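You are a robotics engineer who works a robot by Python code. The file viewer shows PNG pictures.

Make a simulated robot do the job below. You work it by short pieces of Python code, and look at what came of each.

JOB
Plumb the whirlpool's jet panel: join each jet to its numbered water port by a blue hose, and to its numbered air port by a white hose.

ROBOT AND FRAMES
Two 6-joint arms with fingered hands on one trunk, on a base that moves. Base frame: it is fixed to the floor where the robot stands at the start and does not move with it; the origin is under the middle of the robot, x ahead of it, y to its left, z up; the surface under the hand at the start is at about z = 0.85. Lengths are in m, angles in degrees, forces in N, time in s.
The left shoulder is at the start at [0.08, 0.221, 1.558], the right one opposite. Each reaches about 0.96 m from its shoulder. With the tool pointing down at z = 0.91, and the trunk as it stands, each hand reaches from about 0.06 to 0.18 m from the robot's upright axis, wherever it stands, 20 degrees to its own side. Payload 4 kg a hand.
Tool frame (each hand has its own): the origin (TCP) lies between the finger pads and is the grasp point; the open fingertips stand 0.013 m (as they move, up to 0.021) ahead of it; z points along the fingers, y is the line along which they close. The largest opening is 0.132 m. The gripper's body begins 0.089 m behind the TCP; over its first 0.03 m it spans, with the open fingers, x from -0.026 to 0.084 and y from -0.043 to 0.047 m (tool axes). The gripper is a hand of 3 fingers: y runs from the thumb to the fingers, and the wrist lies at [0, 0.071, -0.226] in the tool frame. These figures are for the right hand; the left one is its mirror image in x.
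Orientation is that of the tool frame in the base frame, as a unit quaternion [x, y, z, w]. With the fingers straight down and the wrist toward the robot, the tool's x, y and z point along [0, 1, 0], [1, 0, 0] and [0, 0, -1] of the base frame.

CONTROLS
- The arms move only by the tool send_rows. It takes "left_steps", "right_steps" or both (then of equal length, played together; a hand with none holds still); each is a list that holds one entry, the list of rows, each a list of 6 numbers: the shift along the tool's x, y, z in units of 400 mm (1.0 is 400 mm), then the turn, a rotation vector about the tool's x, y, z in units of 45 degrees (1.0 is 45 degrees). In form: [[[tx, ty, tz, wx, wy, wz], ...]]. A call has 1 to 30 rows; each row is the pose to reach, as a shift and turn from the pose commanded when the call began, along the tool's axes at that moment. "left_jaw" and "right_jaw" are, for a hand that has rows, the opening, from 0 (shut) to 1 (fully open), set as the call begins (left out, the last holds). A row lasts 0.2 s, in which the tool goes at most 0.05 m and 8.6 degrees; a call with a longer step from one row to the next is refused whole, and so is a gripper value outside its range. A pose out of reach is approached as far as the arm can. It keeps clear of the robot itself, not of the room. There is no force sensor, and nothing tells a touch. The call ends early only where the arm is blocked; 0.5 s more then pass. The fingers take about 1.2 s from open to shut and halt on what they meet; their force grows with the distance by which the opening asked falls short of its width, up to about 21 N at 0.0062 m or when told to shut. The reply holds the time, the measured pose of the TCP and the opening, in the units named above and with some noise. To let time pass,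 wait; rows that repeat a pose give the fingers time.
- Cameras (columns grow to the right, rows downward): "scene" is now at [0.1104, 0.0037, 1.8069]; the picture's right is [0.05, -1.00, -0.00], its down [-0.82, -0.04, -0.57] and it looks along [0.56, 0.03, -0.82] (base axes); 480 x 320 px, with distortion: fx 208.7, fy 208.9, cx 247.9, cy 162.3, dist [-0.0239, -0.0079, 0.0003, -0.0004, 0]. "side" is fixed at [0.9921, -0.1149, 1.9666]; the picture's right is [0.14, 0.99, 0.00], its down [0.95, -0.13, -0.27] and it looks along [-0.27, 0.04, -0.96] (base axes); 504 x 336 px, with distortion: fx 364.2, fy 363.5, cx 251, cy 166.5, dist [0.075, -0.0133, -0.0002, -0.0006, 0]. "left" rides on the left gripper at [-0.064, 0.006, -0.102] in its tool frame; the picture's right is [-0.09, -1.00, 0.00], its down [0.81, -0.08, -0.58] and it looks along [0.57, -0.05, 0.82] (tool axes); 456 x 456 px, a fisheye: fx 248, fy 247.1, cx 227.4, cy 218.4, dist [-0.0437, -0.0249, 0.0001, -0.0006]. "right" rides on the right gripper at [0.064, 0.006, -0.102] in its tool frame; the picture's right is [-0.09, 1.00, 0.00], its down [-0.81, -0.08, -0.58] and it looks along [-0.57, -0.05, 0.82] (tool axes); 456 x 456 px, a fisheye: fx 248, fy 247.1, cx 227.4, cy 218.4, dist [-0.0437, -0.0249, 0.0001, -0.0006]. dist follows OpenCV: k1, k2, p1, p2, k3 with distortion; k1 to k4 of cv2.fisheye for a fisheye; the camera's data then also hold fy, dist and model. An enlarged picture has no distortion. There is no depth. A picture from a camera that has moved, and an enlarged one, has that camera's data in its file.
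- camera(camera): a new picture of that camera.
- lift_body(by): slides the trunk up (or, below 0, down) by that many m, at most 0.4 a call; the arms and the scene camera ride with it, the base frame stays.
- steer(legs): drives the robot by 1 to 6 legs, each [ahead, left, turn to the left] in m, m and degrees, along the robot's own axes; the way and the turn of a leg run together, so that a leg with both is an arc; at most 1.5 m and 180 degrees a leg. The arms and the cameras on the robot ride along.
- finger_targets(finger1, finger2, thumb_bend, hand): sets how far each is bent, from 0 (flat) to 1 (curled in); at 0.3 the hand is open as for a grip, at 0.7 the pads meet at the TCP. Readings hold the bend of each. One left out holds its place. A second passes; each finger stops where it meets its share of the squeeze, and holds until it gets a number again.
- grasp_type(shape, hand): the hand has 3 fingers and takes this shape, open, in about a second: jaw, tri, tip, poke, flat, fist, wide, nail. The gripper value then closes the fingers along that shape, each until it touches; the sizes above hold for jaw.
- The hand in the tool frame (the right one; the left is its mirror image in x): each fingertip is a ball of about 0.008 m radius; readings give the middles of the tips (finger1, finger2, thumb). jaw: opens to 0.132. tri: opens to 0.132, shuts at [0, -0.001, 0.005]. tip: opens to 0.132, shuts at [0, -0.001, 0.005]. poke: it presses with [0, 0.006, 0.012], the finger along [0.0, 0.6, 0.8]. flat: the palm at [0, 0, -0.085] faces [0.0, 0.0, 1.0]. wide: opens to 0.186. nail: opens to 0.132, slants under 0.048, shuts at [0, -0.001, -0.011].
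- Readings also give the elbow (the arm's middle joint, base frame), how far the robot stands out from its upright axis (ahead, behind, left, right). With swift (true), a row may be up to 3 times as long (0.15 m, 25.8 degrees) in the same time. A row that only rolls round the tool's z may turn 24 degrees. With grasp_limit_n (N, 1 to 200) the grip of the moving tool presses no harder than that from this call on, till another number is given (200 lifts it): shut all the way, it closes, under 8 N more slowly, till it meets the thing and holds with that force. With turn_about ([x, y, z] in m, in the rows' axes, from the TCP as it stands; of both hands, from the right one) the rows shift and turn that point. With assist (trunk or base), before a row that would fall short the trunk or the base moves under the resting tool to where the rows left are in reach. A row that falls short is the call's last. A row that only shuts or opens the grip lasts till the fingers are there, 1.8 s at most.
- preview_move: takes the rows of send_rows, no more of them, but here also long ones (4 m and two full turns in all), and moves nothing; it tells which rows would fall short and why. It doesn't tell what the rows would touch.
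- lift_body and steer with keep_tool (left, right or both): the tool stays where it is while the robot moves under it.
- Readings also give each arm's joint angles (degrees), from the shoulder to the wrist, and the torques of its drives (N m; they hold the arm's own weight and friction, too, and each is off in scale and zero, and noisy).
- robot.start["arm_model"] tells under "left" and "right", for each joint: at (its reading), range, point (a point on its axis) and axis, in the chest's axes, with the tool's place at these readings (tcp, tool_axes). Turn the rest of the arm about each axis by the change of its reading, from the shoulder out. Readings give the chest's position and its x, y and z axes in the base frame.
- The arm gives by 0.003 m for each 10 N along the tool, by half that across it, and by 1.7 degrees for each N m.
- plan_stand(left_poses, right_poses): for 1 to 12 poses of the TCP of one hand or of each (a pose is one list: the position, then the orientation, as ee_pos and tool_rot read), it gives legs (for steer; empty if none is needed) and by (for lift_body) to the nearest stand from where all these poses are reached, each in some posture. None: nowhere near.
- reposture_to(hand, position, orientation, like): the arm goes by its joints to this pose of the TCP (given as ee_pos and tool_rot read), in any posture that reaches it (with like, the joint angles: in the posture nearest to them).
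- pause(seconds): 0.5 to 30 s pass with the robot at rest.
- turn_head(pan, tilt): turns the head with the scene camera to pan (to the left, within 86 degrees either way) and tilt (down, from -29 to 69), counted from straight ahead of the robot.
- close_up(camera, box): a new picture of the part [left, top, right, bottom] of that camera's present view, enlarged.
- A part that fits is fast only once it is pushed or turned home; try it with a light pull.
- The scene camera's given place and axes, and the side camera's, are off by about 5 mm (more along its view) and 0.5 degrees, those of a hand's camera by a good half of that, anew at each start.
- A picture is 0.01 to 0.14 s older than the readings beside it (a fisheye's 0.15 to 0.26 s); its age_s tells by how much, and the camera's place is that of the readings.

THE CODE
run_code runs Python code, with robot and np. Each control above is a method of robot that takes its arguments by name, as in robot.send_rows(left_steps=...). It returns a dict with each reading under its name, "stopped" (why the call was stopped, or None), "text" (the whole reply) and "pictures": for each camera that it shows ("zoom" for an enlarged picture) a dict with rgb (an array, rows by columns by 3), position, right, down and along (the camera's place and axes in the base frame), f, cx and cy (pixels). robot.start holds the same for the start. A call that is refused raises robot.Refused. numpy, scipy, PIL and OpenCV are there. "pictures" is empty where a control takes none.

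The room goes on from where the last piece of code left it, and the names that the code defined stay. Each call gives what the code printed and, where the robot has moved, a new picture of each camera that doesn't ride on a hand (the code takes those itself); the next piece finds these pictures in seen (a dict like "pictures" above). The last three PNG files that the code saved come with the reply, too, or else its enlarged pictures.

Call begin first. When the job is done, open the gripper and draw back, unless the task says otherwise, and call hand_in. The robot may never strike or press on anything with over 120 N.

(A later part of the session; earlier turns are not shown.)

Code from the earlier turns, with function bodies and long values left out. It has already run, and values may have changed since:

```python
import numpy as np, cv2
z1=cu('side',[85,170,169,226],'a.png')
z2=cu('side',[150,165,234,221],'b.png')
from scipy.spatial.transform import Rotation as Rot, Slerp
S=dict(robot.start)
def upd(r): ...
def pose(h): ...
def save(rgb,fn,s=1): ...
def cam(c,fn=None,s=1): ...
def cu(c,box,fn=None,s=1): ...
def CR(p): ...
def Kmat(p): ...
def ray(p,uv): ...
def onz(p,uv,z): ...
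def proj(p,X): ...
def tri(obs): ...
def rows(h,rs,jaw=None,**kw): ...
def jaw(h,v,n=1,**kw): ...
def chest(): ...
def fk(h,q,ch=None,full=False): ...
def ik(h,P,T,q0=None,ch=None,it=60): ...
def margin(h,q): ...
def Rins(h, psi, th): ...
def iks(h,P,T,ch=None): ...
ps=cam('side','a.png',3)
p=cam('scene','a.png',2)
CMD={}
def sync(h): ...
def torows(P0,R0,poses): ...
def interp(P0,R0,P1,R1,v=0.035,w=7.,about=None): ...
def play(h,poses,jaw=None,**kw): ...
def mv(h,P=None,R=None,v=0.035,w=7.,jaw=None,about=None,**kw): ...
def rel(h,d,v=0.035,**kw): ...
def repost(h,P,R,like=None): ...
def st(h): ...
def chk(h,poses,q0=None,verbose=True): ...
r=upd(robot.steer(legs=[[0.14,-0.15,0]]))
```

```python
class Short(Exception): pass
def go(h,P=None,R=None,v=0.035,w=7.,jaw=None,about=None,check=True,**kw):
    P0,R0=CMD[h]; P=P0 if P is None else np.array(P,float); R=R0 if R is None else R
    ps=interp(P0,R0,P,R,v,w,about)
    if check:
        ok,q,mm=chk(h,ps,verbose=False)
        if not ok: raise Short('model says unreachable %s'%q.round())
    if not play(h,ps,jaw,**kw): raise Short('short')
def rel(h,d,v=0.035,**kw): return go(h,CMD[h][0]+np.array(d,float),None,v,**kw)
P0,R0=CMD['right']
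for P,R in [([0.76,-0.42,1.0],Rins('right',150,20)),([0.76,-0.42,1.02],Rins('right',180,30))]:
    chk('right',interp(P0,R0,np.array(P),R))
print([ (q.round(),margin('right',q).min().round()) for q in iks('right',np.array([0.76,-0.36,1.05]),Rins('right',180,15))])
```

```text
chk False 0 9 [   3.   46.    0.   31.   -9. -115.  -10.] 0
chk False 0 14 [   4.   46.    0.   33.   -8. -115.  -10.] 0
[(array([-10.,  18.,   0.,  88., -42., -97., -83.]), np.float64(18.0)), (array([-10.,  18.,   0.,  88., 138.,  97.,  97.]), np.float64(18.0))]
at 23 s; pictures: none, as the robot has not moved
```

```python
P0,R0=CMD['right']
R1=Rot.from_euler('y',-15,degrees=True).as_matrix()@R0
go('right',P0+[0.06,0,0.04],R1,check=False); st('right')
go('right',[0.76,-0.36,1.05],Rins('right',180,15)); st('right')
p=cam('right','a.png',2)
```

```text
right P [ 0.8299 -0.4269  1.028 ] err [-6.2 -0.4  2.9] rot [-0.1 -0.2 -0. ] q [5.1, 41.7, 0.0, 48.6, -2.3, -115.1, -5.6] gap 0.1318
!! short right 0.0919 83.3 ['time: 25.3', 'right hand out of reach, approached as far as the arm can: row 2 (row 2: joint 5 at its end (1 is at the shoulder); short by 0.009 m and 7.0 degrees)', "right joints allow a turn about the tool's z of: [0.0, -160.0]"]
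Traceback (most recent call last):
  File "code11", line 4, in <module>
    go('right',[0.76,-0.36,1.05],Rins('right',180,15)); st('right')
    ~~^^^^^^^^^^^^^^^^^^^^^^^^^^^^^^^^^^^^^^^^^^^^^^^^
  File "code10", line 8, in go
    if not play(h,ps,jaw,**kw): raise Short('short')
                                ^^^^^^^^^^^^^^^^^^^^
Short: short
at 25 s; pictures: scene, side
```

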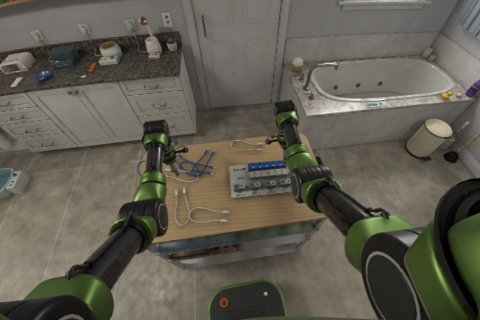

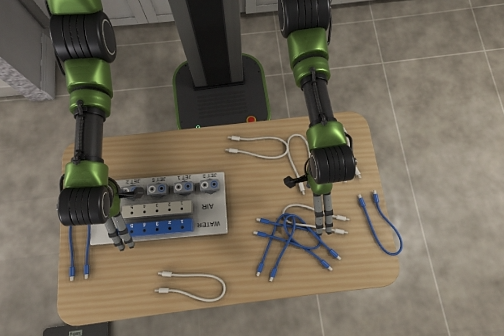

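```python
def handpts(h):
    s=1 if h=='right' else -1
    pts=[[x*s,y,z] for x in(-0.022,0.022) for y,z in((0.08,0.012),(-0.08,0.012),(0,0.014))]
    pts+=[[0.084*s,y,z] for y in(-0.015,0.025) for z in (-0.089,-0.12)]
    pts+=[[x*s,y,-0.089] for x in(-0.028,0.028) for y in (-0.046,0.046)]
    return np.array(pts)
def lowest(h,P,R,q=None):
    z=(handpts(h)@R.T+P)[:,2].min()
    w=P+R@np.array([0,0.071,-0.226]); return min(z,w[2]-0.06)
def jpath(h,q1,P1=None,R1=None,v=0.035,w=6.):
    q0=np.array(S[h+'_joint angles'],float); q1=np.array(q1,float)
    P0,R0=CMD[h]; f0=fk(h,q0); f1=fk(h,q1)
    d0=P0-f0[0]; d1=(P1-f1[0]) if P1 is not None else d0
    r0=Rot.from_matrix(R0@f0[1].T).as_rotvec(); r1=Rot.from_matrix(R1@f1[1].T).as_rotvec() if R1 is not None else r0
    for n in range(1,200):
        out=[]
        if np.abs(q1-q0).max()/n>10: continue
        for i in range(1,n+1):
            s=i/n; P,R=fk(h,q0+(q1-q0)*s); out.append((P+d0*(1-s)+d1*s,Rot.from_rotvec(r0*(1-s)+r1*s).as_matrix()@R))
        a=[(P0,R0)]+out
        if all(np.linalg.norm(a[i+1][0]-a[i][0])<v and np.degrees(Rot.from_matrix(a[i][1].T@a[i+1][1]).magnitude())<w for i in range(n)): return out
def jgo(h,P,R,q0=None,zmin=0.95,dry=False,**kw):
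    P=np.array(P,float)
    q,e=ik(h,P,R,q0)
    if e>1e-3 or margin(h,q).min()<2: raise Short('no ik %s %s'%(q.round(),e))
    ps=jpath(h,q,P,R); lo=min(lowest(h,*p) for p in ps); A=np.array([p[0] for p in ps])
    if dry or lo<zmin: print('jgo',q.round(),'n',len(ps),'low',round(lo,3),'box',A.min(0),A.max(0))
    if dry: return ps
    if lo<zmin: raise Short('too low')
    if not play(h,ps,**kw): raise Short('short')
st('right')
jgo('right',[0.76,-0.36,1.05],Rins('right',180,15),q0=[-10,18,0,88,-42,-97,-83]); st('right')
p=cam('right','a.png',2)
```

```text
right P [ 0.8257 -0.4207  1.0289] err [0. 0. 0.] rot [0. 0. 0.] q [3.8, 40.2, 0.0, 51.4, -6.4, -115.8, -11.5] gap 0.1318
right P [ 0.7615 -0.3587  1.049 ] err [ 1.5  1.3 -1. ] rot [-0.4  0.2  0.3] q [-10.1, 17.6, 0.0, 88.2, -42.6, -97.0, -83.5] gap 0.1318
at 29 s; pictures: scene, side, a.png
```

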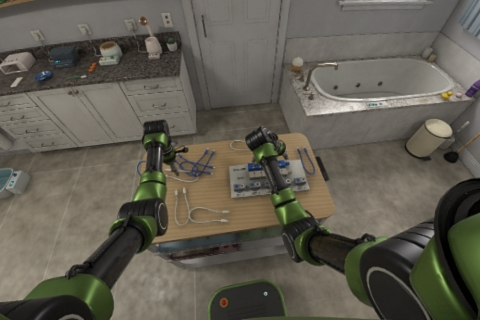

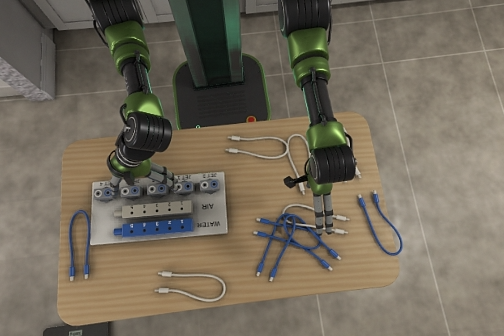

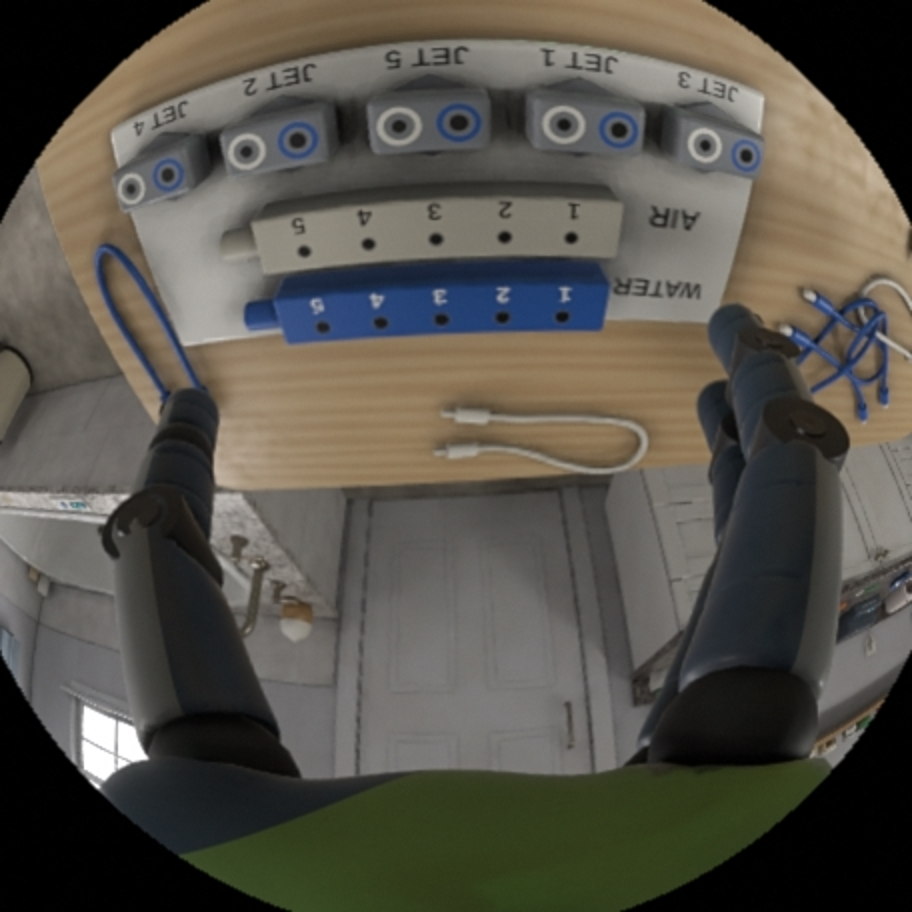

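```python
names=['J4a','J4w','J2a','J2w','J5a','J5w','J1a','J1w','J3a','J3w']+['A%d'%i for i in (5,4,3,2,1)]+['W%d'%i for i in (5,4,3,2,1)]
uv=np.array([(131,188),(168,175),(247,151),(298,140),(399,125),(458,122),(563,124),(619,130),(705,146),(746,156),(304,251),(369,244),(436,239),(504,237),(571,237),(322,327),(381,322),(442,319),(502,317),(562,317)])/2-.25
X0=onz(p,uv,0.905); PORT=dict(zip(names,X0))
for n in names: print(n,PORT[n])
def zoomat(c,X,half=45,p=None,fn=None,s=1):
    p=p or cam(c); u=proj(p,X); H,W=p['rgb'].shape[:2]
    hx=half*W/H
    u=np.clip(u,[hx,half],[W-hx,H-half])
    return cu(c,[u[0]-hx,u[1]-half,u[0]+hx,u[1]+half],fn,s)
VR=[]
def shots(c,lst):
    p=cam(c); out=[p]
    for n in lst:
        X=PORT[n]; u=proj(p,X)
        if np.linalg.norm(u-[227,218])<150: out.append(zoomat(c,X,60,p))
    return out
VR.append(shots('right',['J2w','J1a','A3','W2','W4']))
for P,psi,th in [([0.82,-0.30,1.0],180,0),([0.80,-0.45,1.0],180,0),([0.80,-0.42,0.99],220,0),([0.76,-0.24,0.99],220,0),([0.74,-0.27,0.98],180,20),([0.76,-0.45,0.98],165,20),([0.78,-0.36,0.98],240,15)]:
    try:
        jgo('right',P,Rins('right',psi,th)); upd(robot.pause(seconds=0.5)); st('right')
        VR.append(shots('right',['J4w','J2w','J5a','J1a','J3a','A2','A4','W2','W4']))
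    except Short as e: print(e)
save(np.vstack([np.hstack([v[0]['rgb'] for v in VR[i:i+3]]) for i in (0,3)]),'a.png')
print([len(v) for v in VR])
```

```text
J4a [ 0.7137 -0.5262  0.905 ]
J4w [ 0.7156 -0.4994  0.905 ]
J2a [ 0.7177 -0.4513  0.905 ]
J2w [ 0.7191 -0.4246  0.905 ]
J5a [ 0.7209 -0.3769  0.905 ]
J5w [ 0.7226 -0.3505  0.905 ]
J1a [ 0.725  -0.3027  0.905 ]
J1w [ 0.7266 -0.2754  0.905 ]
J3a [ 0.7295 -0.2276  0.905 ]
J3w [ 0.7305 -0.2008  0.905 ]
A5 [ 0.7817 -0.4359  0.905 ]
A4 [ 0.7837 -0.401   0.905 ]
A3 [ 0.7853 -0.3669  0.905 ]
A2 [ 0.787  -0.3327  0.905 ]
A1 [ 0.7883 -0.298   0.905 ]
W5 [ 0.8333 -0.4388  0.905 ]
W4 [ 0.8347 -0.4037  0.905 ]
W3 [ 0.8368 -0.3691  0.905 ]
W2 [ 0.8385 -0.3353  0.905 ]
W1 [ 0.8407 -0.3007  0.905 ]
right P [ 0.8222 -0.2993  0.9989] err [ 2.2  0.7 -1.1] rot [-0.6 -0.1  0.3] q [-13.6, 42.5, 0.0, 40.2, -39.2, -92.8, -74.9] gap 0.1318
right P [ 0.7996 -0.4527  0.9993] err [-0.4 -2.7 -0.7] rot [-0.2  0.2  0.5] q [0.8, 32.8, 0.0, 57.5, -40.3, -89.6, -91.0] gap 0.1318
right P [ 0.7991 -0.4196  0.9907] err [-0.9  0.4  0.7] rot [-0.4 -0.   0.1] q [-0.9, 24.2, 0.0, 69.8, -32.6, -69.4, -124.0] gap 0.1318
right P [ 0.7618 -0.2409  0.9897] err [ 1.8 -0.9 -0.3] rot [-0.6 -0.1  0.6] q [-20.7, 23.5, 0.0, 70.8, -38.3, -80.9, -108.0] gap 0.1318
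right P [ 0.7399 -0.2709  0.9809] err [-0.1 -0.9  0.9] rot [-0.4 -0.   0.4] q [-21.4, 14.5, 0.0, 79.9, -44.4, -92.5, -64.4] gap 0.1318
right P [ 0.7612 -0.451   0.9801] err [ 1.2 -1.   0.1] rot [-0.2  0.5  0.1] q [-1.4, 16.1, 0.0, 77.7, -44.0, -88.9, -67.5] gap 0.1318
jgo [   0.   14.    0.   81.  -10.  -54. -142.] n 15 low 0.942 box [ 0.7606 -0.4397  0.9684] [ 0.78 -0.36  0.98]
too low
[4, 4, 4, 5, 4, 7, 3]
at 44 s; pictures: scene, side, a.png
```

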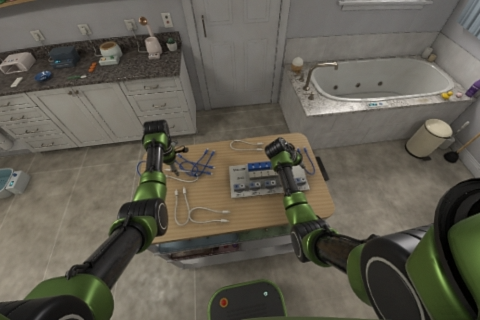

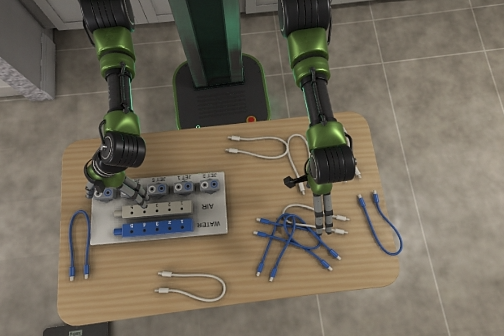

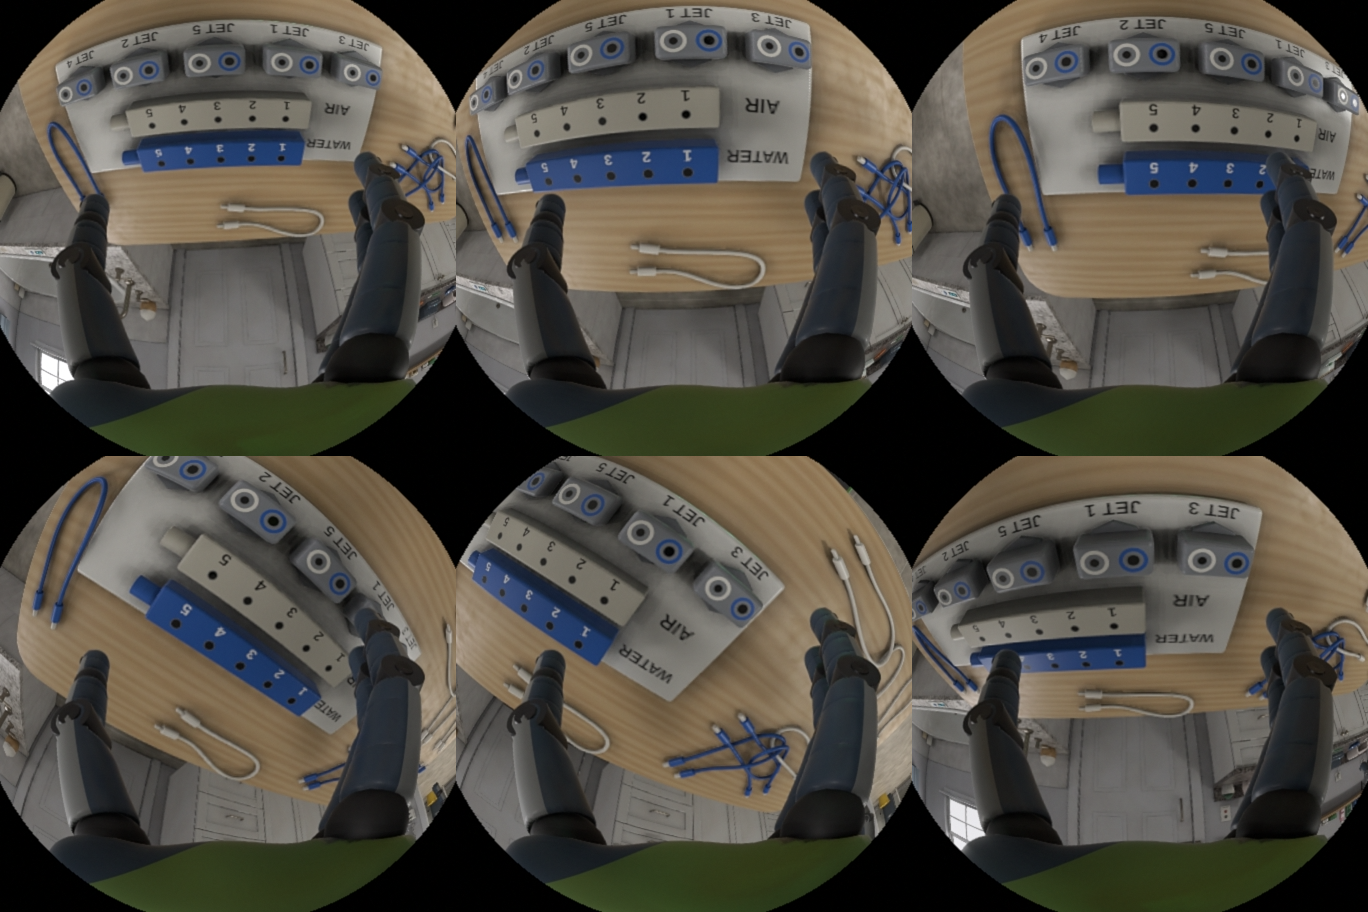

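```python
from scipy.optimize import least_squares
from scipy import ndimage as ndi
for p in VR[5]: print(p['position'],p['along'],p['f'])
def rect(p,C,half=0.012,res=0.0002,e1=(0,-1,0),e2=(-1,0,0)):
    n=int(2*half/res)+1; g=(np.arange(n)-(n-1)/2)*res
    X=np.array(C)+g[None,:,None]*np.array(e1)+g[:,None,None]*np.array(e2)
    uv=proj(p,X.reshape(-1,3)).reshape(n,n,2).astype(np.float32)
    H,W=p['rgb'].shape[:2]
    ok=(uv[...,0]>=0)&(uv[...,0]<=W-1)&(uv[...,1]>=0)&(uv[...,1]<=H-1)
    return cv2.remap(p['rgb'],uv[...,0],uv[...,1],cv2.INTER_CUBIC),X,ok
def hole(p,C,half=0.011,maxd=0.005):
    im,X,ok=rect(p,C,half)
    if ok.mean()<0.95: return None
    g=ndi.gaussian_filter(im.max(2).astype(float),1.0)
    n=len(g);yy,xx=np.mgrid[:n,:n];d=np.hypot(yy-n//2,xx-n//2)*0.0002
    gs=ndi.gaussian_filter(g,8); gs[d>maxd]=999; c=np.unravel_index(gs.argmin(),g.shape)
    dd=np.hypot(yy-c[0],xx-c[1])*0.0002
    lo=np.median(g[dd<0.002]); hi=np.median(g[(dd>0.0055)&(dd<0.0068)])
    if hi-lo<25: return None
    L,_=ndi.label(g<(lo+hi)/2)
    if L[c]==0: return None
    m=ndi.binary_fill_holes(L==L[c]); A=m.sum()*0.04; r=np.sqrt(A/np.pi)
    cov=np.cov(np.c_[yy[m],xx[m]].T); ev=np.linalg.eigvalsh(cov)
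    if not 2.8<r<6 or ev[1]/ev[0]>1.35: return None
    return X[m].mean(0),r
def corr(p,c):
    q=dict(p); R=CR(p); q['position']=np.array(p['position'])+R@c[:3]; R2=R@Rot.from_rotvec(c[3:]).as_matrix()
    q['right'],q['down'],q['along']=R2.T; return q
def collect(V,c=np.zeros(6),maxd=0.005):
    obs=[]
    for vi,v in enumerate(V):
        for p in v:
            pc=corr(p,c)
            for n in names:
                if (PORT[n]-pc['position'])@pc['along']<0.04: continue
                h=hole(pc,PORT[n],maxd=maxd)
                if h is not None:
                    d=(h[0]-pc['position'])@CR(pc); obs.append((vi,p,n,d/np.linalg.norm(d),h[1]))
    return obs
obs=collect(VR); print(len(obs),[sum(o[0]==i for o in obs) for i in range(len(VR))])
def ba(obs):
    idx=np.array([names.index(o[2]) for o in obs]); Ps=np.array([o[1]['position'] for o in obs]); Rs=np.array([CR(o[1]) for o in obs]); D=np.array([o[3] for o in obs])
    def f(x):
        X=x[6:].reshape(-1,3)[idx]; c=np.einsum('nij,ni->nj',Rs,X-Ps)-x[:3]; c=c@Rot.from_rotvec(x[3:6]).as_matrix()
        return np.r_[np.cross(c,D).ravel()*1000,x[:3]/0.003*0.5,x[3:6]/0.006*0.5]
    s=least_squares(f,np.r_[np.zeros(6),np.array([PORT[n] for n in names]).ravel()],loss='soft_l1',f_scale=0.7)
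    return s.x[:6],s.x[6:].reshape(-1,3),np.linalg.norm(f(s.x)[:-6].reshape(-1,3),axis=1)
c,X,res=ba(obs); print(c[:3]*1000,np.degrees(c[3:]),np.median(res),res.max())
for n,x in zip(names,X): print(n,x,sum(o[2]==n for o in obs),np.round(np.median([o[4] for o in obs if o[2]==n]),2))
print([np.round(np.median([r for r,o in zip(res,obs) if o[0]==i]),2) for i in range(len(VR))])
```

```text
[ 0.6438 -0.2646  1.0553] [ 0.8169 -0.0527 -0.5744] 248.0
[ 0.6438 -0.2646  1.0553] [ 0.8169 -0.0527 -0.5744] 603.1
[ 0.6438 -0.2646  1.0553] [ 0.8169 -0.0527 -0.5744] 575.4
[ 0.6438 -0.2646  1.0553] [ 0.8169 -0.0527 -0.5744] 762.4
[ 0.6438 -0.2646  1.0553] [ 0.8169 -0.0527 -0.5744] 522.7
[ 0.6438 -0.2646  1.0553] [ 0.8169 -0.0527 -0.5744] 833.2
[ 0.6438 -0.2646  1.0553] [ 0.8169 -0.0527 -0.5744] 647.5
218 [40, 32, 30, 10, 34, 46, 26]
[1.9757 2.4262 3.9696] [-0.0309 -0.3159 -0.1457] 0.5453276426212138 1.8176871543552808
J4a [ 0.7203 -0.5341  0.8948] 4 3.37
J4w [ 0.7215 -0.5057  0.8955] 5 4.31
J2a [ 0.7242 -0.456   0.8951] 5 3.24
J2w [ 0.7258 -0.4281  0.895 ] 7 4.21
J5a [ 0.7286 -0.3782  0.8946] 7 3.25
J5w [ 0.7301 -0.3502  0.8944] 10 4.31
J1a [ 0.7329 -0.3002  0.894 ] 7 3.23
J1w [ 0.7344 -0.2721  0.8941] 7 4.19
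J3a [ 0.7371 -0.2221  0.8938] 6 3.22
J3w [ 0.7385 -0.1941  0.8938] 6 4.2
A5 [ 0.7912 -0.4394  0.8953] 14 3.5
A4 [ 0.7934 -0.4035  0.895 ] 16 3.48
A3 [ 0.7953 -0.3675  0.8949] 21 3.48
A2 [ 0.797  -0.3315  0.895 ] 18 3.45
A1 [ 0.799  -0.2956  0.8948] 12 3.38
W5 [ 0.8457 -0.4424  0.8942] 11 4.16
W4 [ 0.8477 -0.4065  0.894 ] 13 4.16
W3 [ 0.849  -0.3703  0.895 ] 21 4.23
W2 [ 0.8507 -0.3344  0.8953] 15 4.21
W1 [ 0.8526 -0.2986  0.8949] 13 4.19
[np.float64(0.39), np.float64(0.65), np.float64(0.69), np.float64(0.49), np.float64(0.42), np.float64(0.47), np.float64(0.97)]
at 44 s; pictures: none, as the robot has not moved
```

```python
PORT=dict(zip(names,X)); CC={'right':c}
obs=collect(VR,c,0.003); print(len(obs),[sum(o[0]==i for o in obs) for i in range(len(VR))])
def grid(g):
    x0,y0,z0,yaw,da,dw,oy,dz=g
    L=[]
    for j in range(5):
        for s in(-1,1): L.append([0,(j-2)*0.078+s*0.014,0])
    for d in(da,dw):
        for j in range(5): L.append([d,(j-2)*0.036+oy,dz])
    return np.array(L)@Rot.from_euler('z',yaw).as_matrix().T+[x0,y0,z0]
def ba2(obs,g0,fixg=False):
    idx=np.array([names.index(o[2]) for o in obs]); Ps=np.array([o[1]['position'] for o in obs]); Rs=np.array([CR(o[1]) for o in obs]); D=np.array([o[3] for o in obs]); vi=np.array([o[0] for o in obs]); nv=vi.max()+1
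    w=np.array([1.5 if 'model' not in o[1] else 1 for o in obs])
    def f(x):
        g=g0 if fixg else x[6:14]
        X=grid(g)[idx]; e=x[14:].reshape(nv,6)
        c=np.einsum('nij,ni->nj',Rs,X-Ps)-x[:3]-e[vi,:3]; c=Rot.from_rotvec(-x[3:6]-e[vi,3:]).apply(c)
        return np.r_[(np.cross(c,D)*w[:,None]).ravel()/0.0003,x[:3]/0.003,x[3:6]/0.006,(e/np.r_[[0.0005]*3,[0.002]*3]).ravel(),(x[6:14]-g0)*1]
    s=least_squares(f,np.r_[np.zeros(6),g0,np.zeros(6*nv)],loss='soft_l1',x_scale=0.001)
    return s.x[:6],s.x[6:14],s.x[14:].reshape(nv,6),np.linalg.norm(f(s.x)[:3*len(obs)].reshape(-1,3),axis=1)*0.3/w
c,G,e,res=ba2(obs,np.array([0.7293,-0.364,0.895,-0.054,0.066,0.12,0,0]))
print(c[:3]*1000,np.degrees(c[3:]),G,np.median(res),res.max()); print(np.c_[e[:,:3]*1000,np.degrees(e[:,3:])].round(2))
CC['right']=c; PORT=dict(zip(names,grid(G)))
for psi,th in [(180,15),(150,15),(120,10),(100,10)]:
    print(psi,[(q.round(),margin('left',q).min().round()) for q in iks('left',np.array([0.76,-0.25,1.01]),Rins('left',psi,th))])
st('left')
```

```text
253 [40, 36, 32, 35, 34, 49, 27]
[0.5045 2.9916 4.2467] [-0.0618 -0.2994  0.1597] [ 0.73   -0.3648  0.8949 -0.058   0.0661  0.1201  0.0002  0.0002] 0.1328964725199485 0.918733090969509
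[[-0.13  0.15  0.55  0.03 -0.07  0.12]
 [-0.16  0.61 -0.87 -0.07 -0.07  0.03]
 [-0.29 -0.41  0.41  0.06 -0.01 -0.03]
 [ 0.08 -0.02  0.29  0.03 -0.01 -0.04]
 [ 0.71  0.21 -1.79 -0.06 -0.01 -0.08]
 [-0.3  -0.47  1.65 -0.09  0.06 -0.05]
 [ 0.41  0.01 -0.85  0.07  0.08  0.1 ]]
180 [(array([-39.,  44.,   0.,  37., -39., -98., -45.]), np.float64(17.0)), (array([-39.,  44.,   0.,  37., 141.,  98., 135.]), np.float64(17.0))]
150 [(array([-38.,  33.,   0.,  58., -42., -84., -75.]), np.float64(31.0)), (array([-38.,  33.,   0.,  58., 138.,  84., 105.]), np.float64(26.0))]
120 [(array([ -35.,   30.,    0.,   63.,  -34.,  -69., -106.]), np.float64(46.0)), (array([-35.,  30.,   0.,  63., 146.,  69.,  74.]), np.float64(18.0))]
100 [(array([ -32.,   27.,    0.,   67.,  -23.,  -60., -129.]), np.float64(43.0)), (array([-32.,  27.,   0.,  67., 157.,  60.,  51.]), np.float64(7.0))]
left P [0.8645 0.0695 1.0266] err [-2.9  2.6 -1.5] rot [-0.2 -0.2 -0. ] q [0.0, 36.8, 0.0, 56.3, 0.0, -104.4, 0.0] gap 0.1317
at 44 s; pictures: none, as the robot has not moved
```

```python
jgo('right',[0.66,-0.60,1.08],Rins('right',190,20),zmin=0.94); st('right')
jgo('left',[0.76,-0.22,1.03],Rins('left',150,15),q0=[-38,33,0,58,-42,-84,-75]); st('left')
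VL=[]
for P,psi,th in [([0.76,-0.25,1.0],150,15),([0.77,-0.33,1.0],120,10),([0.80,-0.27,0.99],100,5),([0.74,-0.22,0.99],175,15),([0.72,-0.33,1.0],140,25),([0.80,-0.22,1.02],130,0)]:
    try:
        jgo('left',P,Rins('left',psi,th)); upd(robot.pause(seconds=0.5)); st('left')
        VL.append(shots('left',['J4w','J2w','J5a','J1a','J3a','A2','A4','W2','W4']))
    except Short as e: print(e)
obs=collect(VL,np.zeros(6),0.007); print(len(obs),[sum(o[0]==i for o in obs) for i in range(len(VL))])
c,_,e,res=ba2(obs,G,True); print(c[:3]*1000,np.degrees(c[3:]),np.median(res),res.max())
obsL=collect(VL,c,0.003); print(len(obsL),[sum(o[0]==i for o in obsL) for i in range(len(VL))])
c,_,e,res=ba2(obsL,G,True); print(c[:3]*1000,np.degrees(c[3:]),np.median(res),res.max()); print(np.c_[e[:,:3]*1000,np.degrees(e[:,3:])].round(2))
CC['left']=c
c2,G2,e,res=ba2(obsL,G); print(c2[:3]*1000,np.degrees(c2[3:]),G2,np.median(res))
save(np.hstack([v[0]['rgb'] for v in VL[:3]]),'a.png')
```

```text
right P [ 0.6641 -0.5987  1.0812] err [4.1 1.3 1.2] rot [-0.5  0.1  0.2] q [25.5, 4.1, 0.0, 110.4, -22.8, -76.1, -120.5] gap 0.1318
left P [ 0.7569 -0.2196  1.0296] err [-3.1  0.4 -0.4] rot [ 0.2  0.2 -0. ] q [-35.3, 27.6, 0.0, 69.7, -41.2, -87.4, -81.1] gap 0.1317
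left P [ 0.756  -0.2465  0.9997] err [-4.   3.5 -0.3] rot [ 0.2  0.2 -0. ] q [-37.6, 30.9, 0.0, 59.5, -41.8, -83.7, -74.8] gap 0.1317
left P [ 0.7658 -0.3301  1.    ] err [-4.2 -0.1  0. ] rot [ 0.  -0.3  0.2] q [-40.7, 41.4, 0.0, 41.8, -38.7, -64.6, -94.3] gap 0.1317
left P [ 0.7945 -0.2695  0.9898] err [-5.5  0.5 -0.2] rot [ 0.3 -0.   0.2] q [-33.5, 38.7, 0.0, 45.4, -29.4, -53.9, -123.6] gap 0.1317
left P [ 0.7353 -0.2173  0.99  ] err [-4.7  2.7  0. ] rot [-0.2 -0.1  0.1] q [-37.9, 31.9, 0.0, 55.9, -40.9, -98.7, -54.0] gap 0.1317
left P [ 0.7157 -0.3285  0.9991] err [-4.3  1.5 -0.9] rot [ 0.1 -0.3  0. ] q [-46.0, 26.2, 0.0, 64.5, -44.2, -75.6, -69.2] gap 0.1317
left P [ 0.7947 -0.2174  1.021 ] err [-5.3  2.6  1. ] rot [ 0.1 -0.2 -0.1] q [-32.4, 41.4, 0.0, 46.0, -39.1, -76.6, -101.9] gap 0.1317
346 [61, 60, 60, 34, 62, 69]
[ 0.8136 -1.9999  1.9338] [-0.0403 -0.1672 -0.0644] 0.13106235027861535 1.193557295248546
345 [60, 60, 60, 34, 62, 69]
[ 0.8184 -2.      1.9422] [-0.0401 -0.1677 -0.0649] 0.12620819849019452 1.1999512492694466
[[ 0.02 -0.63 -0.04 -0.04 -0.    0.01]
 [ 0.2   0.84 -0.74  0.07 -0.08 -0.  ]
 [ 0.05  0.08  0.85  0.03 -0.04 -0.05]
 [-0.63 -0.89 -0.32 -0.06  0.05 -0.02]
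 [ 1.07  0.03  0.2  -0.05 -0.02  0.13]
 [-0.37  0.28  0.16  0.05  0.08 -0.04]]
[ 1.4827 -1.0827  0.9165] [-0.0722 -0.305   0.0265] [ 0.73   -0.3641  0.8967 -0.0602  0.066   0.12    0.      0.0001] 0.09889620916083579
at 67 s; pictures: scene, side, a.png
```

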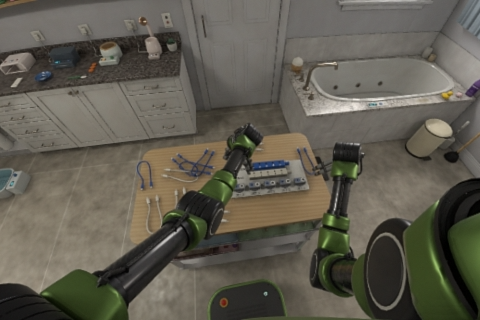

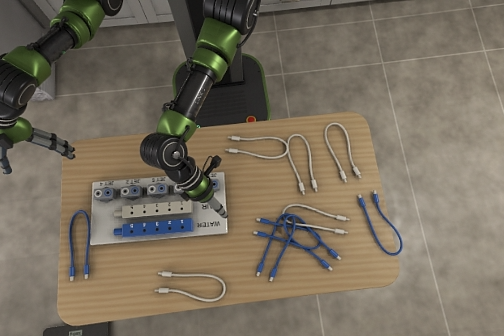

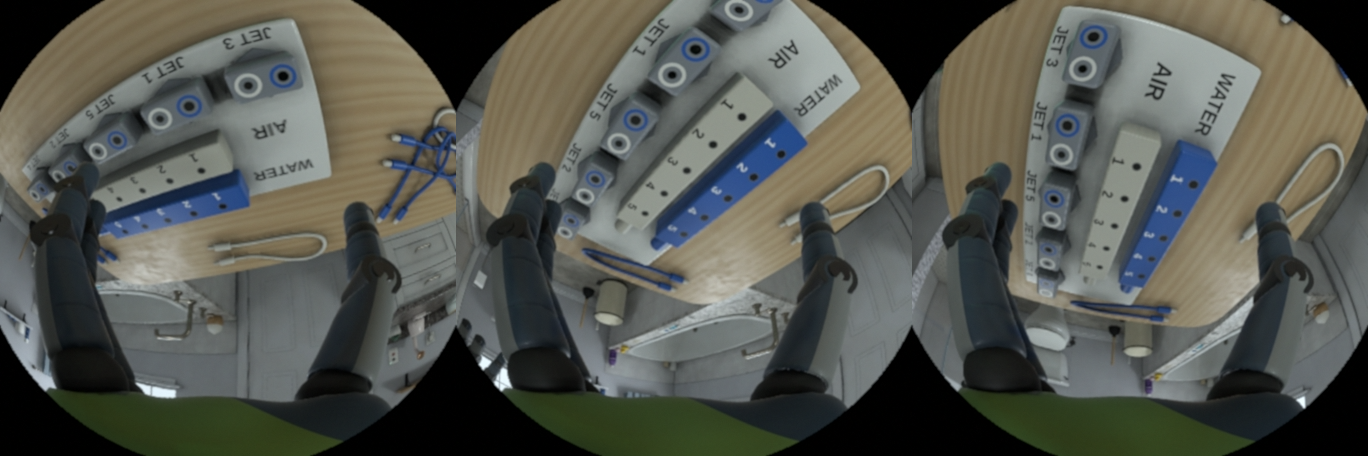

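```python
_go,_jgo=go,jgo
def go(h,P=None,R=None,keep=False,**kw):
    if not keep:
        P0,R0=CMD[h]; P=P0 if P is None else P; R=R0 if R is None else R; sync(h)
    return _go(h,P,R,**kw)
def jgo(h,P,R,**kw):
    sync(h); return _jgo(h,P,R,**kw)
def rel(h,d,v=0.035,**kw): return _go(h,CMD[h][0]+np.array(d,float),None,v,**kw)
_cam,_cu=cam,cu
def cam(c,fn=None,s=1): return corr(_cam(c,fn,s),CC.get(c,np.zeros(6)))
def cu(c,box,fn=None,s=1): return corr(_cu(c,box,fn,s),CC.get(c,np.zeros(6)))
so=[(z1,'J4a',(82,138)),(z1,'J4w',(138,133)),(z1,'J2a',(238,125)),(z1,'J2w',(294,120)),(z1,'J5a',(394,113)),(z1,'J5w',(451,108)),(z1,'A5',(278,253)),(z1,'A4',(351,247)),(z1,'A3',(424,241)),(z2,'J1a',(170,130)),(z2,'J1w',(227,125)),(z2,'J3a',(325,118)),(z2,'J3w',(380,113)),(z2,'A1',(190,258)),(z2,'A2',(118,264))]
s=least_squares(lambda c:np.r_[np.concatenate([proj(corr(z,c),PORT[n])-u for z,n,u in so]),c[:3]/0.005,c[3:]/0.009],np.zeros(6),x_scale=0.001)
CC['side']=s.x; print(s.x[:3]*1000,np.degrees(s.x[3:]),np.abs(s.fun[:-6]).max())
jgo('left',[0.72,0.0,1.03],Rins('left',170,10))
jgo('left',[0.73,0.21,0.96],Rins('left',185,5),zmin=0.92); st('left')
p=cam('left','a.png',2)
z=zoomat('left',[0.74,0.225,0.857],60,p,'b.png',2)
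```

```text
[-2.6032  2.7038  5.3265] [-0.3767 -0.0581 -0.0577] 1.0701865083585176
left P [0.7283 0.2129 0.9581] err [-1.7  2.9 -1.9] rot [-0.3  0.1  0. ] q [8.2, 19.1, 0.0, 72.0, -39.5, -84.9, -90.0] gap 0.1317
at 72 s; pictures: scene, side, a.png, b.png
```

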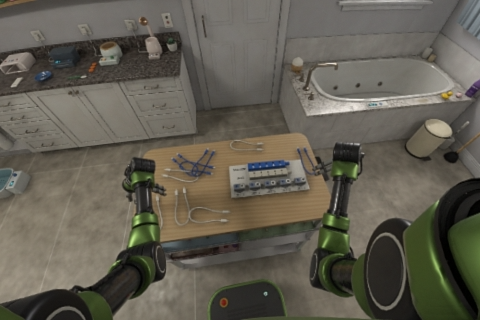

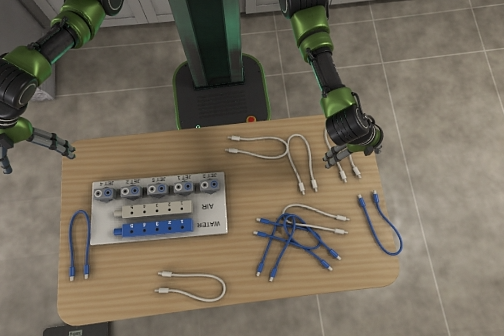

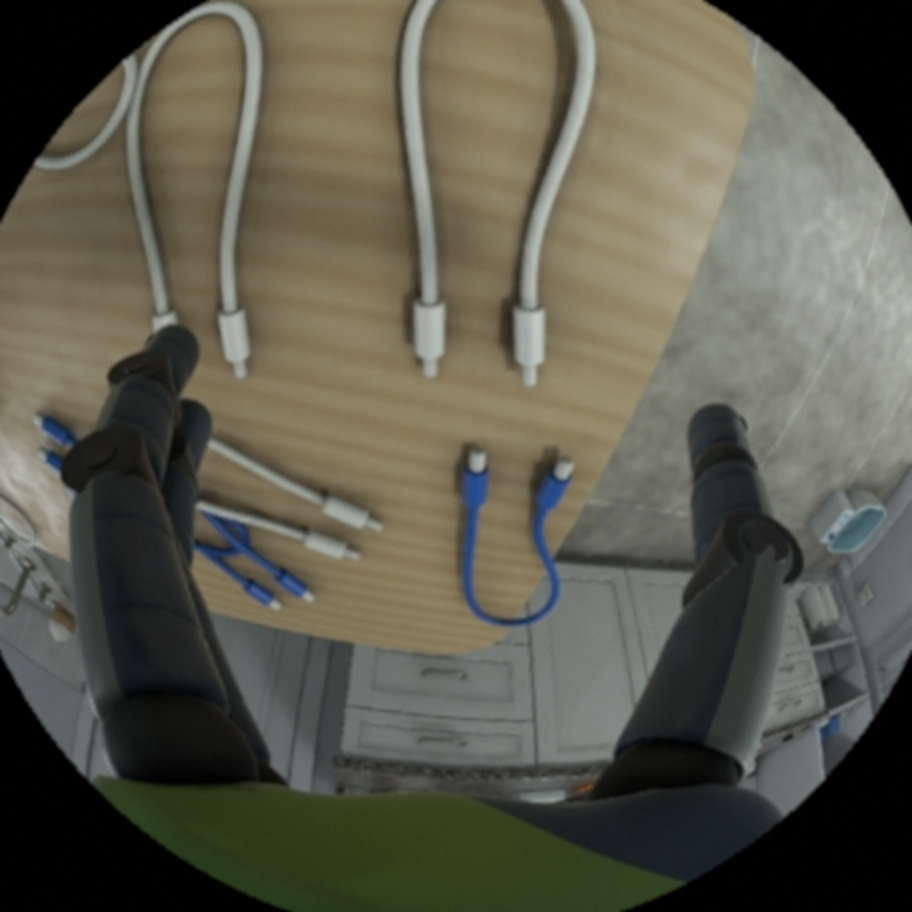

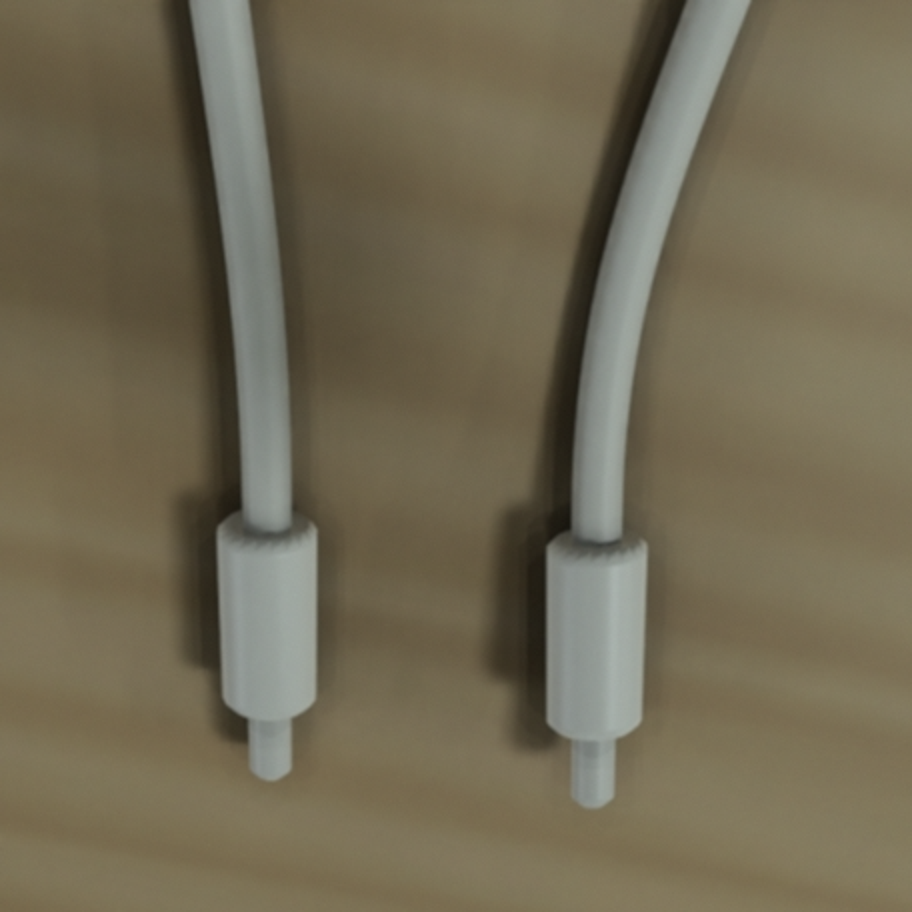

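```python
def top(p,C,half=0.05,n=700,step=0.01,fn=None,marks=()):
    C=np.array(C,float); res=2*half/(n-1)
    im,X,ok=rect(p,C,half,res*0.999999); im=np.ascontiguousarray(im); n=len(im)
    def px(x,y): return (int(round((n-1)/2-(y-C[1])/res)),int(round((n-1)/2-(x-C[0])/res)))
    for x in np.arange(np.ceil((C[0]-half)/step)*step,C[0]+half,step):
        cv2.putText(im,'%.3f'%x,(0,px(x,0)[1]+4),0,0.4,(255,255,0),1)
        for y in np.arange(np.ceil((C[1]-half)/step)*step,C[1]+half,step): cv2.drawMarker(im,px(x,y),(255,0,0),cv2.MARKER_CROSS,5,1)
    for i,y in enumerate(np.arange(np.ceil((C[1]-half)/step)*step,C[1]+half,step)):
        cv2.putText(im,'%.3f'%y,(px(0,y)[0]-20,12+12*(i%2)),0,0.4,(255,255,0),1)
    for m in marks: cv2.circle(im,px(m[0],m[1]),4,(0,255,0),1)
    if fn: save(im,fn)
    return im
top(z,[0.74,0.225,0.857],0.05,900,fn='a.png')
zs=cu('side',[320,150,380,190],'b.png',1.5)
pp=cam('left'); zb=zoomat('left',[0.84,0.26,0.857],38,pp); top(zb,[0.84,0.265,0.857],0.05,900,fn='c.png');
```

```text
at 72 s; pictures: a.png, b.png, c.png
```

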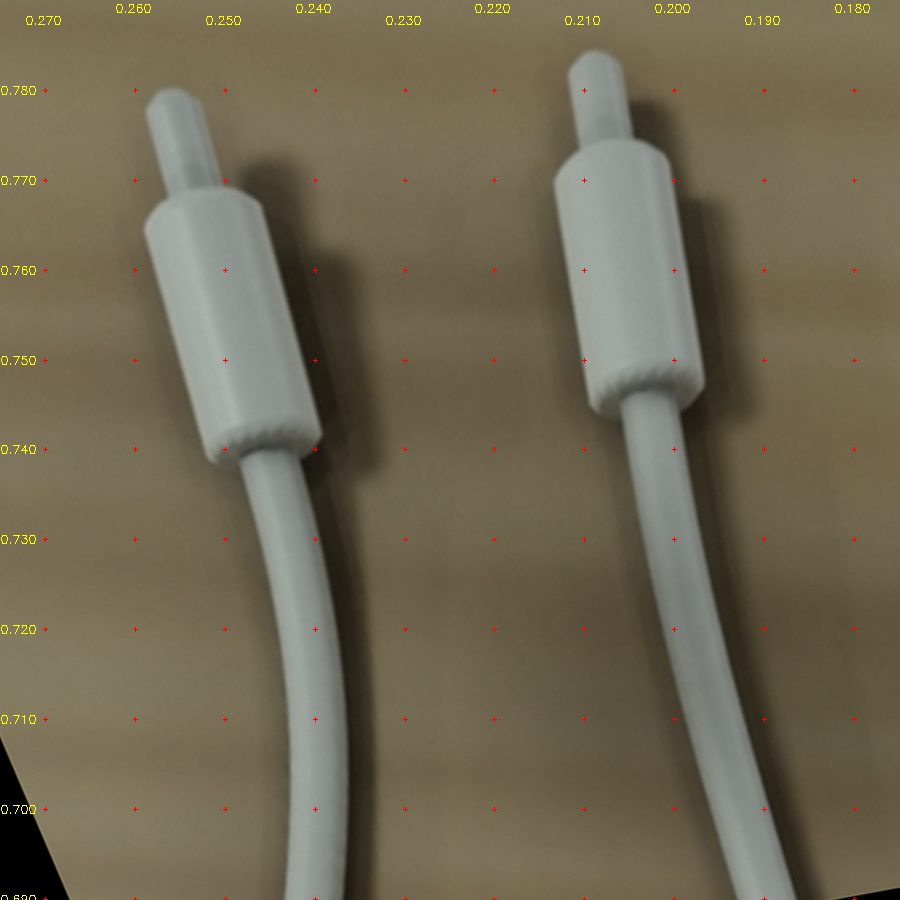

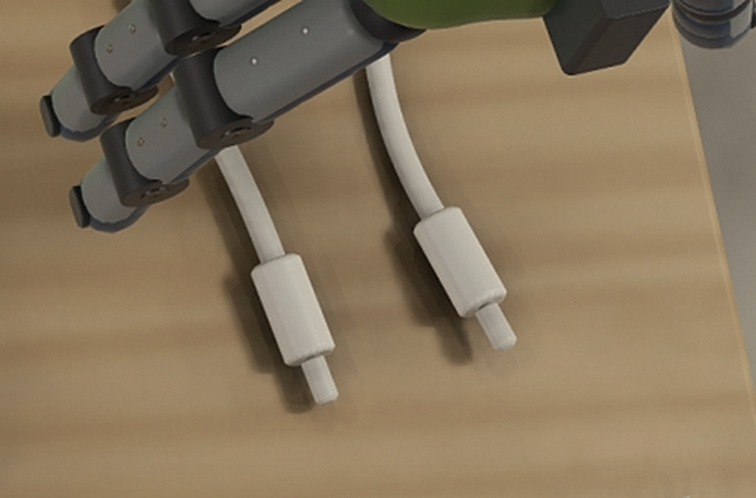

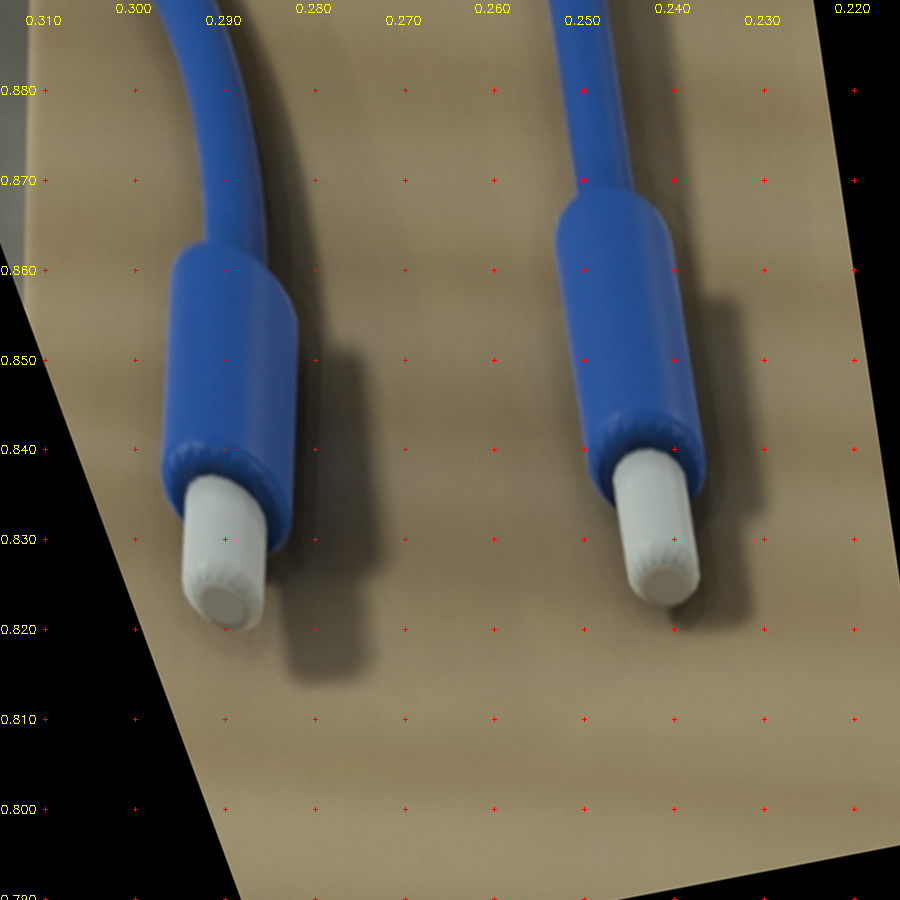

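```python
SL=0.028;SR=0.0065;TL=0.012;TR={'white':0.003,'blue':0.004}
def unit(v): v=np.array(v,float); return v/np.linalg.norm(v)
def basis(a):
    e1=unit(np.cross(a,[0.31,0.52,0.79])); return e1,np.cross(a,e1)
def circ(C,a,r,n=48):
    e1,e2=basis(a);t=np.linspace(0,2*np.pi,n,endpoint=False)
    return C+r*(np.cos(t)[:,None]*e1+np.sin(t)[:,None]*e2)
def hulls(p,C,a,col):
    # C: middle of sleeve, a: toward the tip
    ch=0.001
    s=np.vstack([circ(C+a*t,a,r) for t,r in((-SL/2,SR-ch),(-SL/2+ch,SR),(SL/2-ch,SR),(SL/2,SR-ch))])
    t=np.vstack([circ(C+a*t,a,r) for t,r in((SL/2,TR[col]),(SL/2+TL-ch,TR[col]),(SL/2+TL,TR[col]-ch))])
    return [cv2.convexHull(proj(p,x).astype(np.float32)).reshape(-1,2) for x in(s,t)]
def overlay(p,plugs=(),pts=(),s=2,fn=None,ports=()):
    im=cv2.resize(p['rgb'],None,fx=s,fy=s,interpolation=cv2.INTER_CUBIC)
    T=lambda u:np.round(((np.array(u)+.5)*s-.5)*16).astype(np.int32)
    for C,a,col in plugs:
        for h in hulls(p,C,a,col): cv2.polylines(im,[T(h)],True,(255,40,40),1,cv2.LINE_AA,4)
    for X in pts:
        u=T(proj(p,X)); cv2.circle(im,tuple(map(int,u)),40,(0,255,0),1,cv2.LINE_AA,4)
    for n in ports:
        cv2.polylines(im,[T(proj(p,circ(PORT[n],np.array([0,0,1.]),0.0042 if n[0]=='W' or n[-1]=='w' else 0.0034)))],True,(0,255,0),1,cv2.LINE_AA,4)
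    if fn: save(im,fn)
    return im
print(tri([(z,(270/2,770/2)),(zs,(326/1.5,400/1.5))]))
print(tri([(z,(592/2,798/2)),(zs,(507/1.5,344/1.5))]))
print(tri([(z,(267/2,535/2)),(zs,(275/1.5,261/1.5))]))
a=unit([1,0.148,0]);C=np.array([0.758,0.2048,0.8565])
overlay(z,[(C,a,'white')],fn='a.png');overlay(zs,[(C,a,'white')],fn='b.png');
```

```text
(array([0.7815, 0.2077, 0.8579]), array([0.0014, 0.0014]))
(array([0.7744, 0.2533, 0.8632]), array([0.0009, 0.0009]))
(array([0.7452, 0.2019, 0.8597]), array([0.0015, 0.0015]))
at 72 s; pictures: a.png, b.png
```

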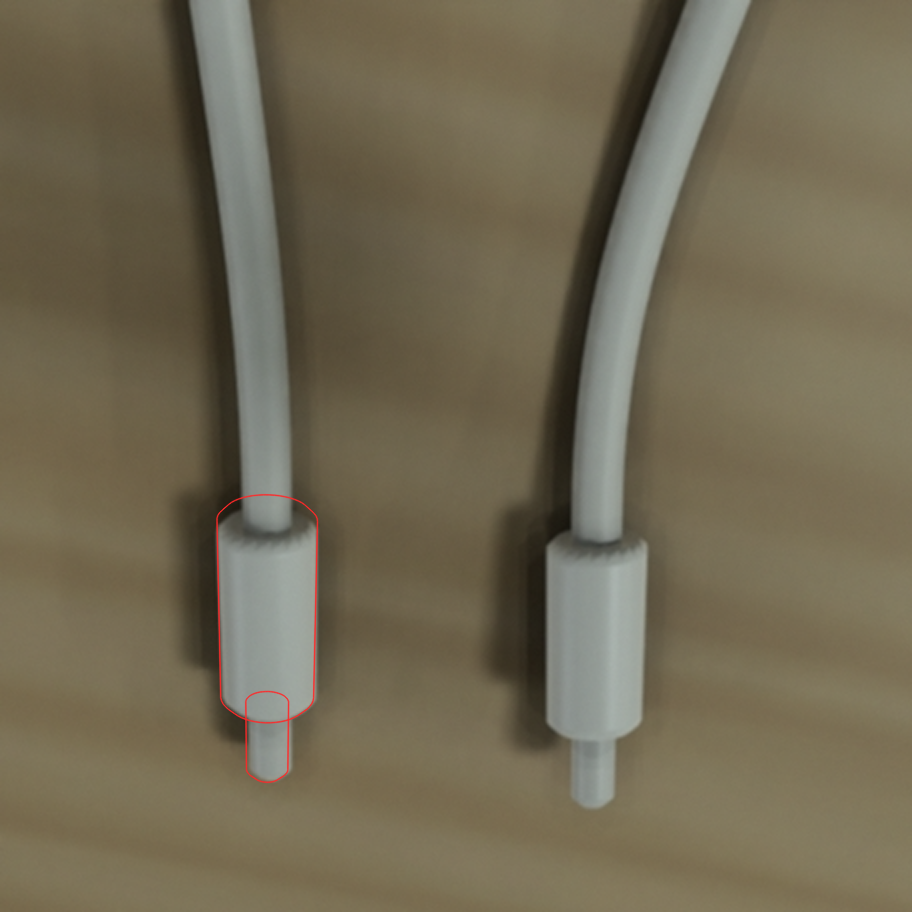

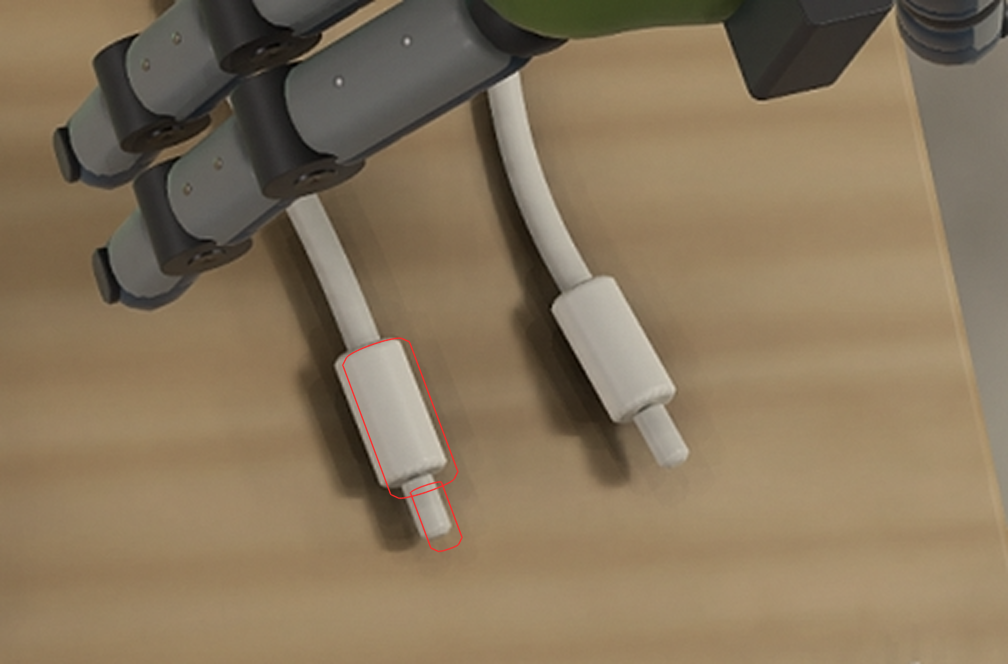

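```python
SL=0.026
def gap(h,g,**kw): return jaw(h,min(1,max(0,g/0.132)),**kw)
def settle(h,P,R=None,tol=0.0007,**kw):
    # move so that the measured pose is the one asked
    R=CMD[h][1] if R is None else R
    go(h,P,R,**kw)
    for i in range(2):
        if np.linalg.norm(pose(h)[0]-P)>tol*1.5: go(h,P,R)
gap('left',0.028)
Rg=Rins('left',195,0)
settle('left',np.array([0.713,0.1962,0.885]),Rg); st('left'); print(S['left_fingertips'])
p=cam('left'); z=cu('left',[157,148,297,288]); overlay(z,pts=[[0.713,0.1962,0.854]],fn='a.png')
rel('left',[0,0,-0.018],v=0.008); st('left')
rel('left',[0,0,-0.003],v=0.003); st('left');print(S['left_joint torques'],S['left_fingertips'])
z=cu('left',[157,148,297,288],'b.png',2)
```

```text
left P [0.7128 0.195  0.8847] err [-0.2 -1.2 -0.3] rot [0.2 0.  0.4] q [6.3, 25.2, 0.0, 50.1, -39.9, -84.2, -73.6] gap 0.0285
[[-0.0118, 0.0223, 0.005], [0.0117, 0.0225, 0.0052], [-0.0001, -0.0228, 0.0038]]
left P [0.7136 0.1952 0.8667] err [ 0.6 -1.  -0.3] rot [0.2 0.  0.3] q [6.3, 27.3, 0.0, 43.4, -40.3, -80.6, -70.7] gap 0.0285
left P [0.7142 0.1942 0.8635] err [ 1.2 -2.  -0.5] rot [ 0.3 -0.2  0.2] q [6.4, 27.7, 0.0, 42.3, -40.3, -80.0, -70.4] gap 0.0289
[1.85, 15.58, 1.46, 3.64, -0.3, 0.23, 0.12] [[-0.0118, 0.0223, 0.005], [0.0117, 0.0225, 0.0052], [-0.0001, -0.0228, 0.0038]]
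at 79 s; pictures: scene, side, a.png, b.png
```

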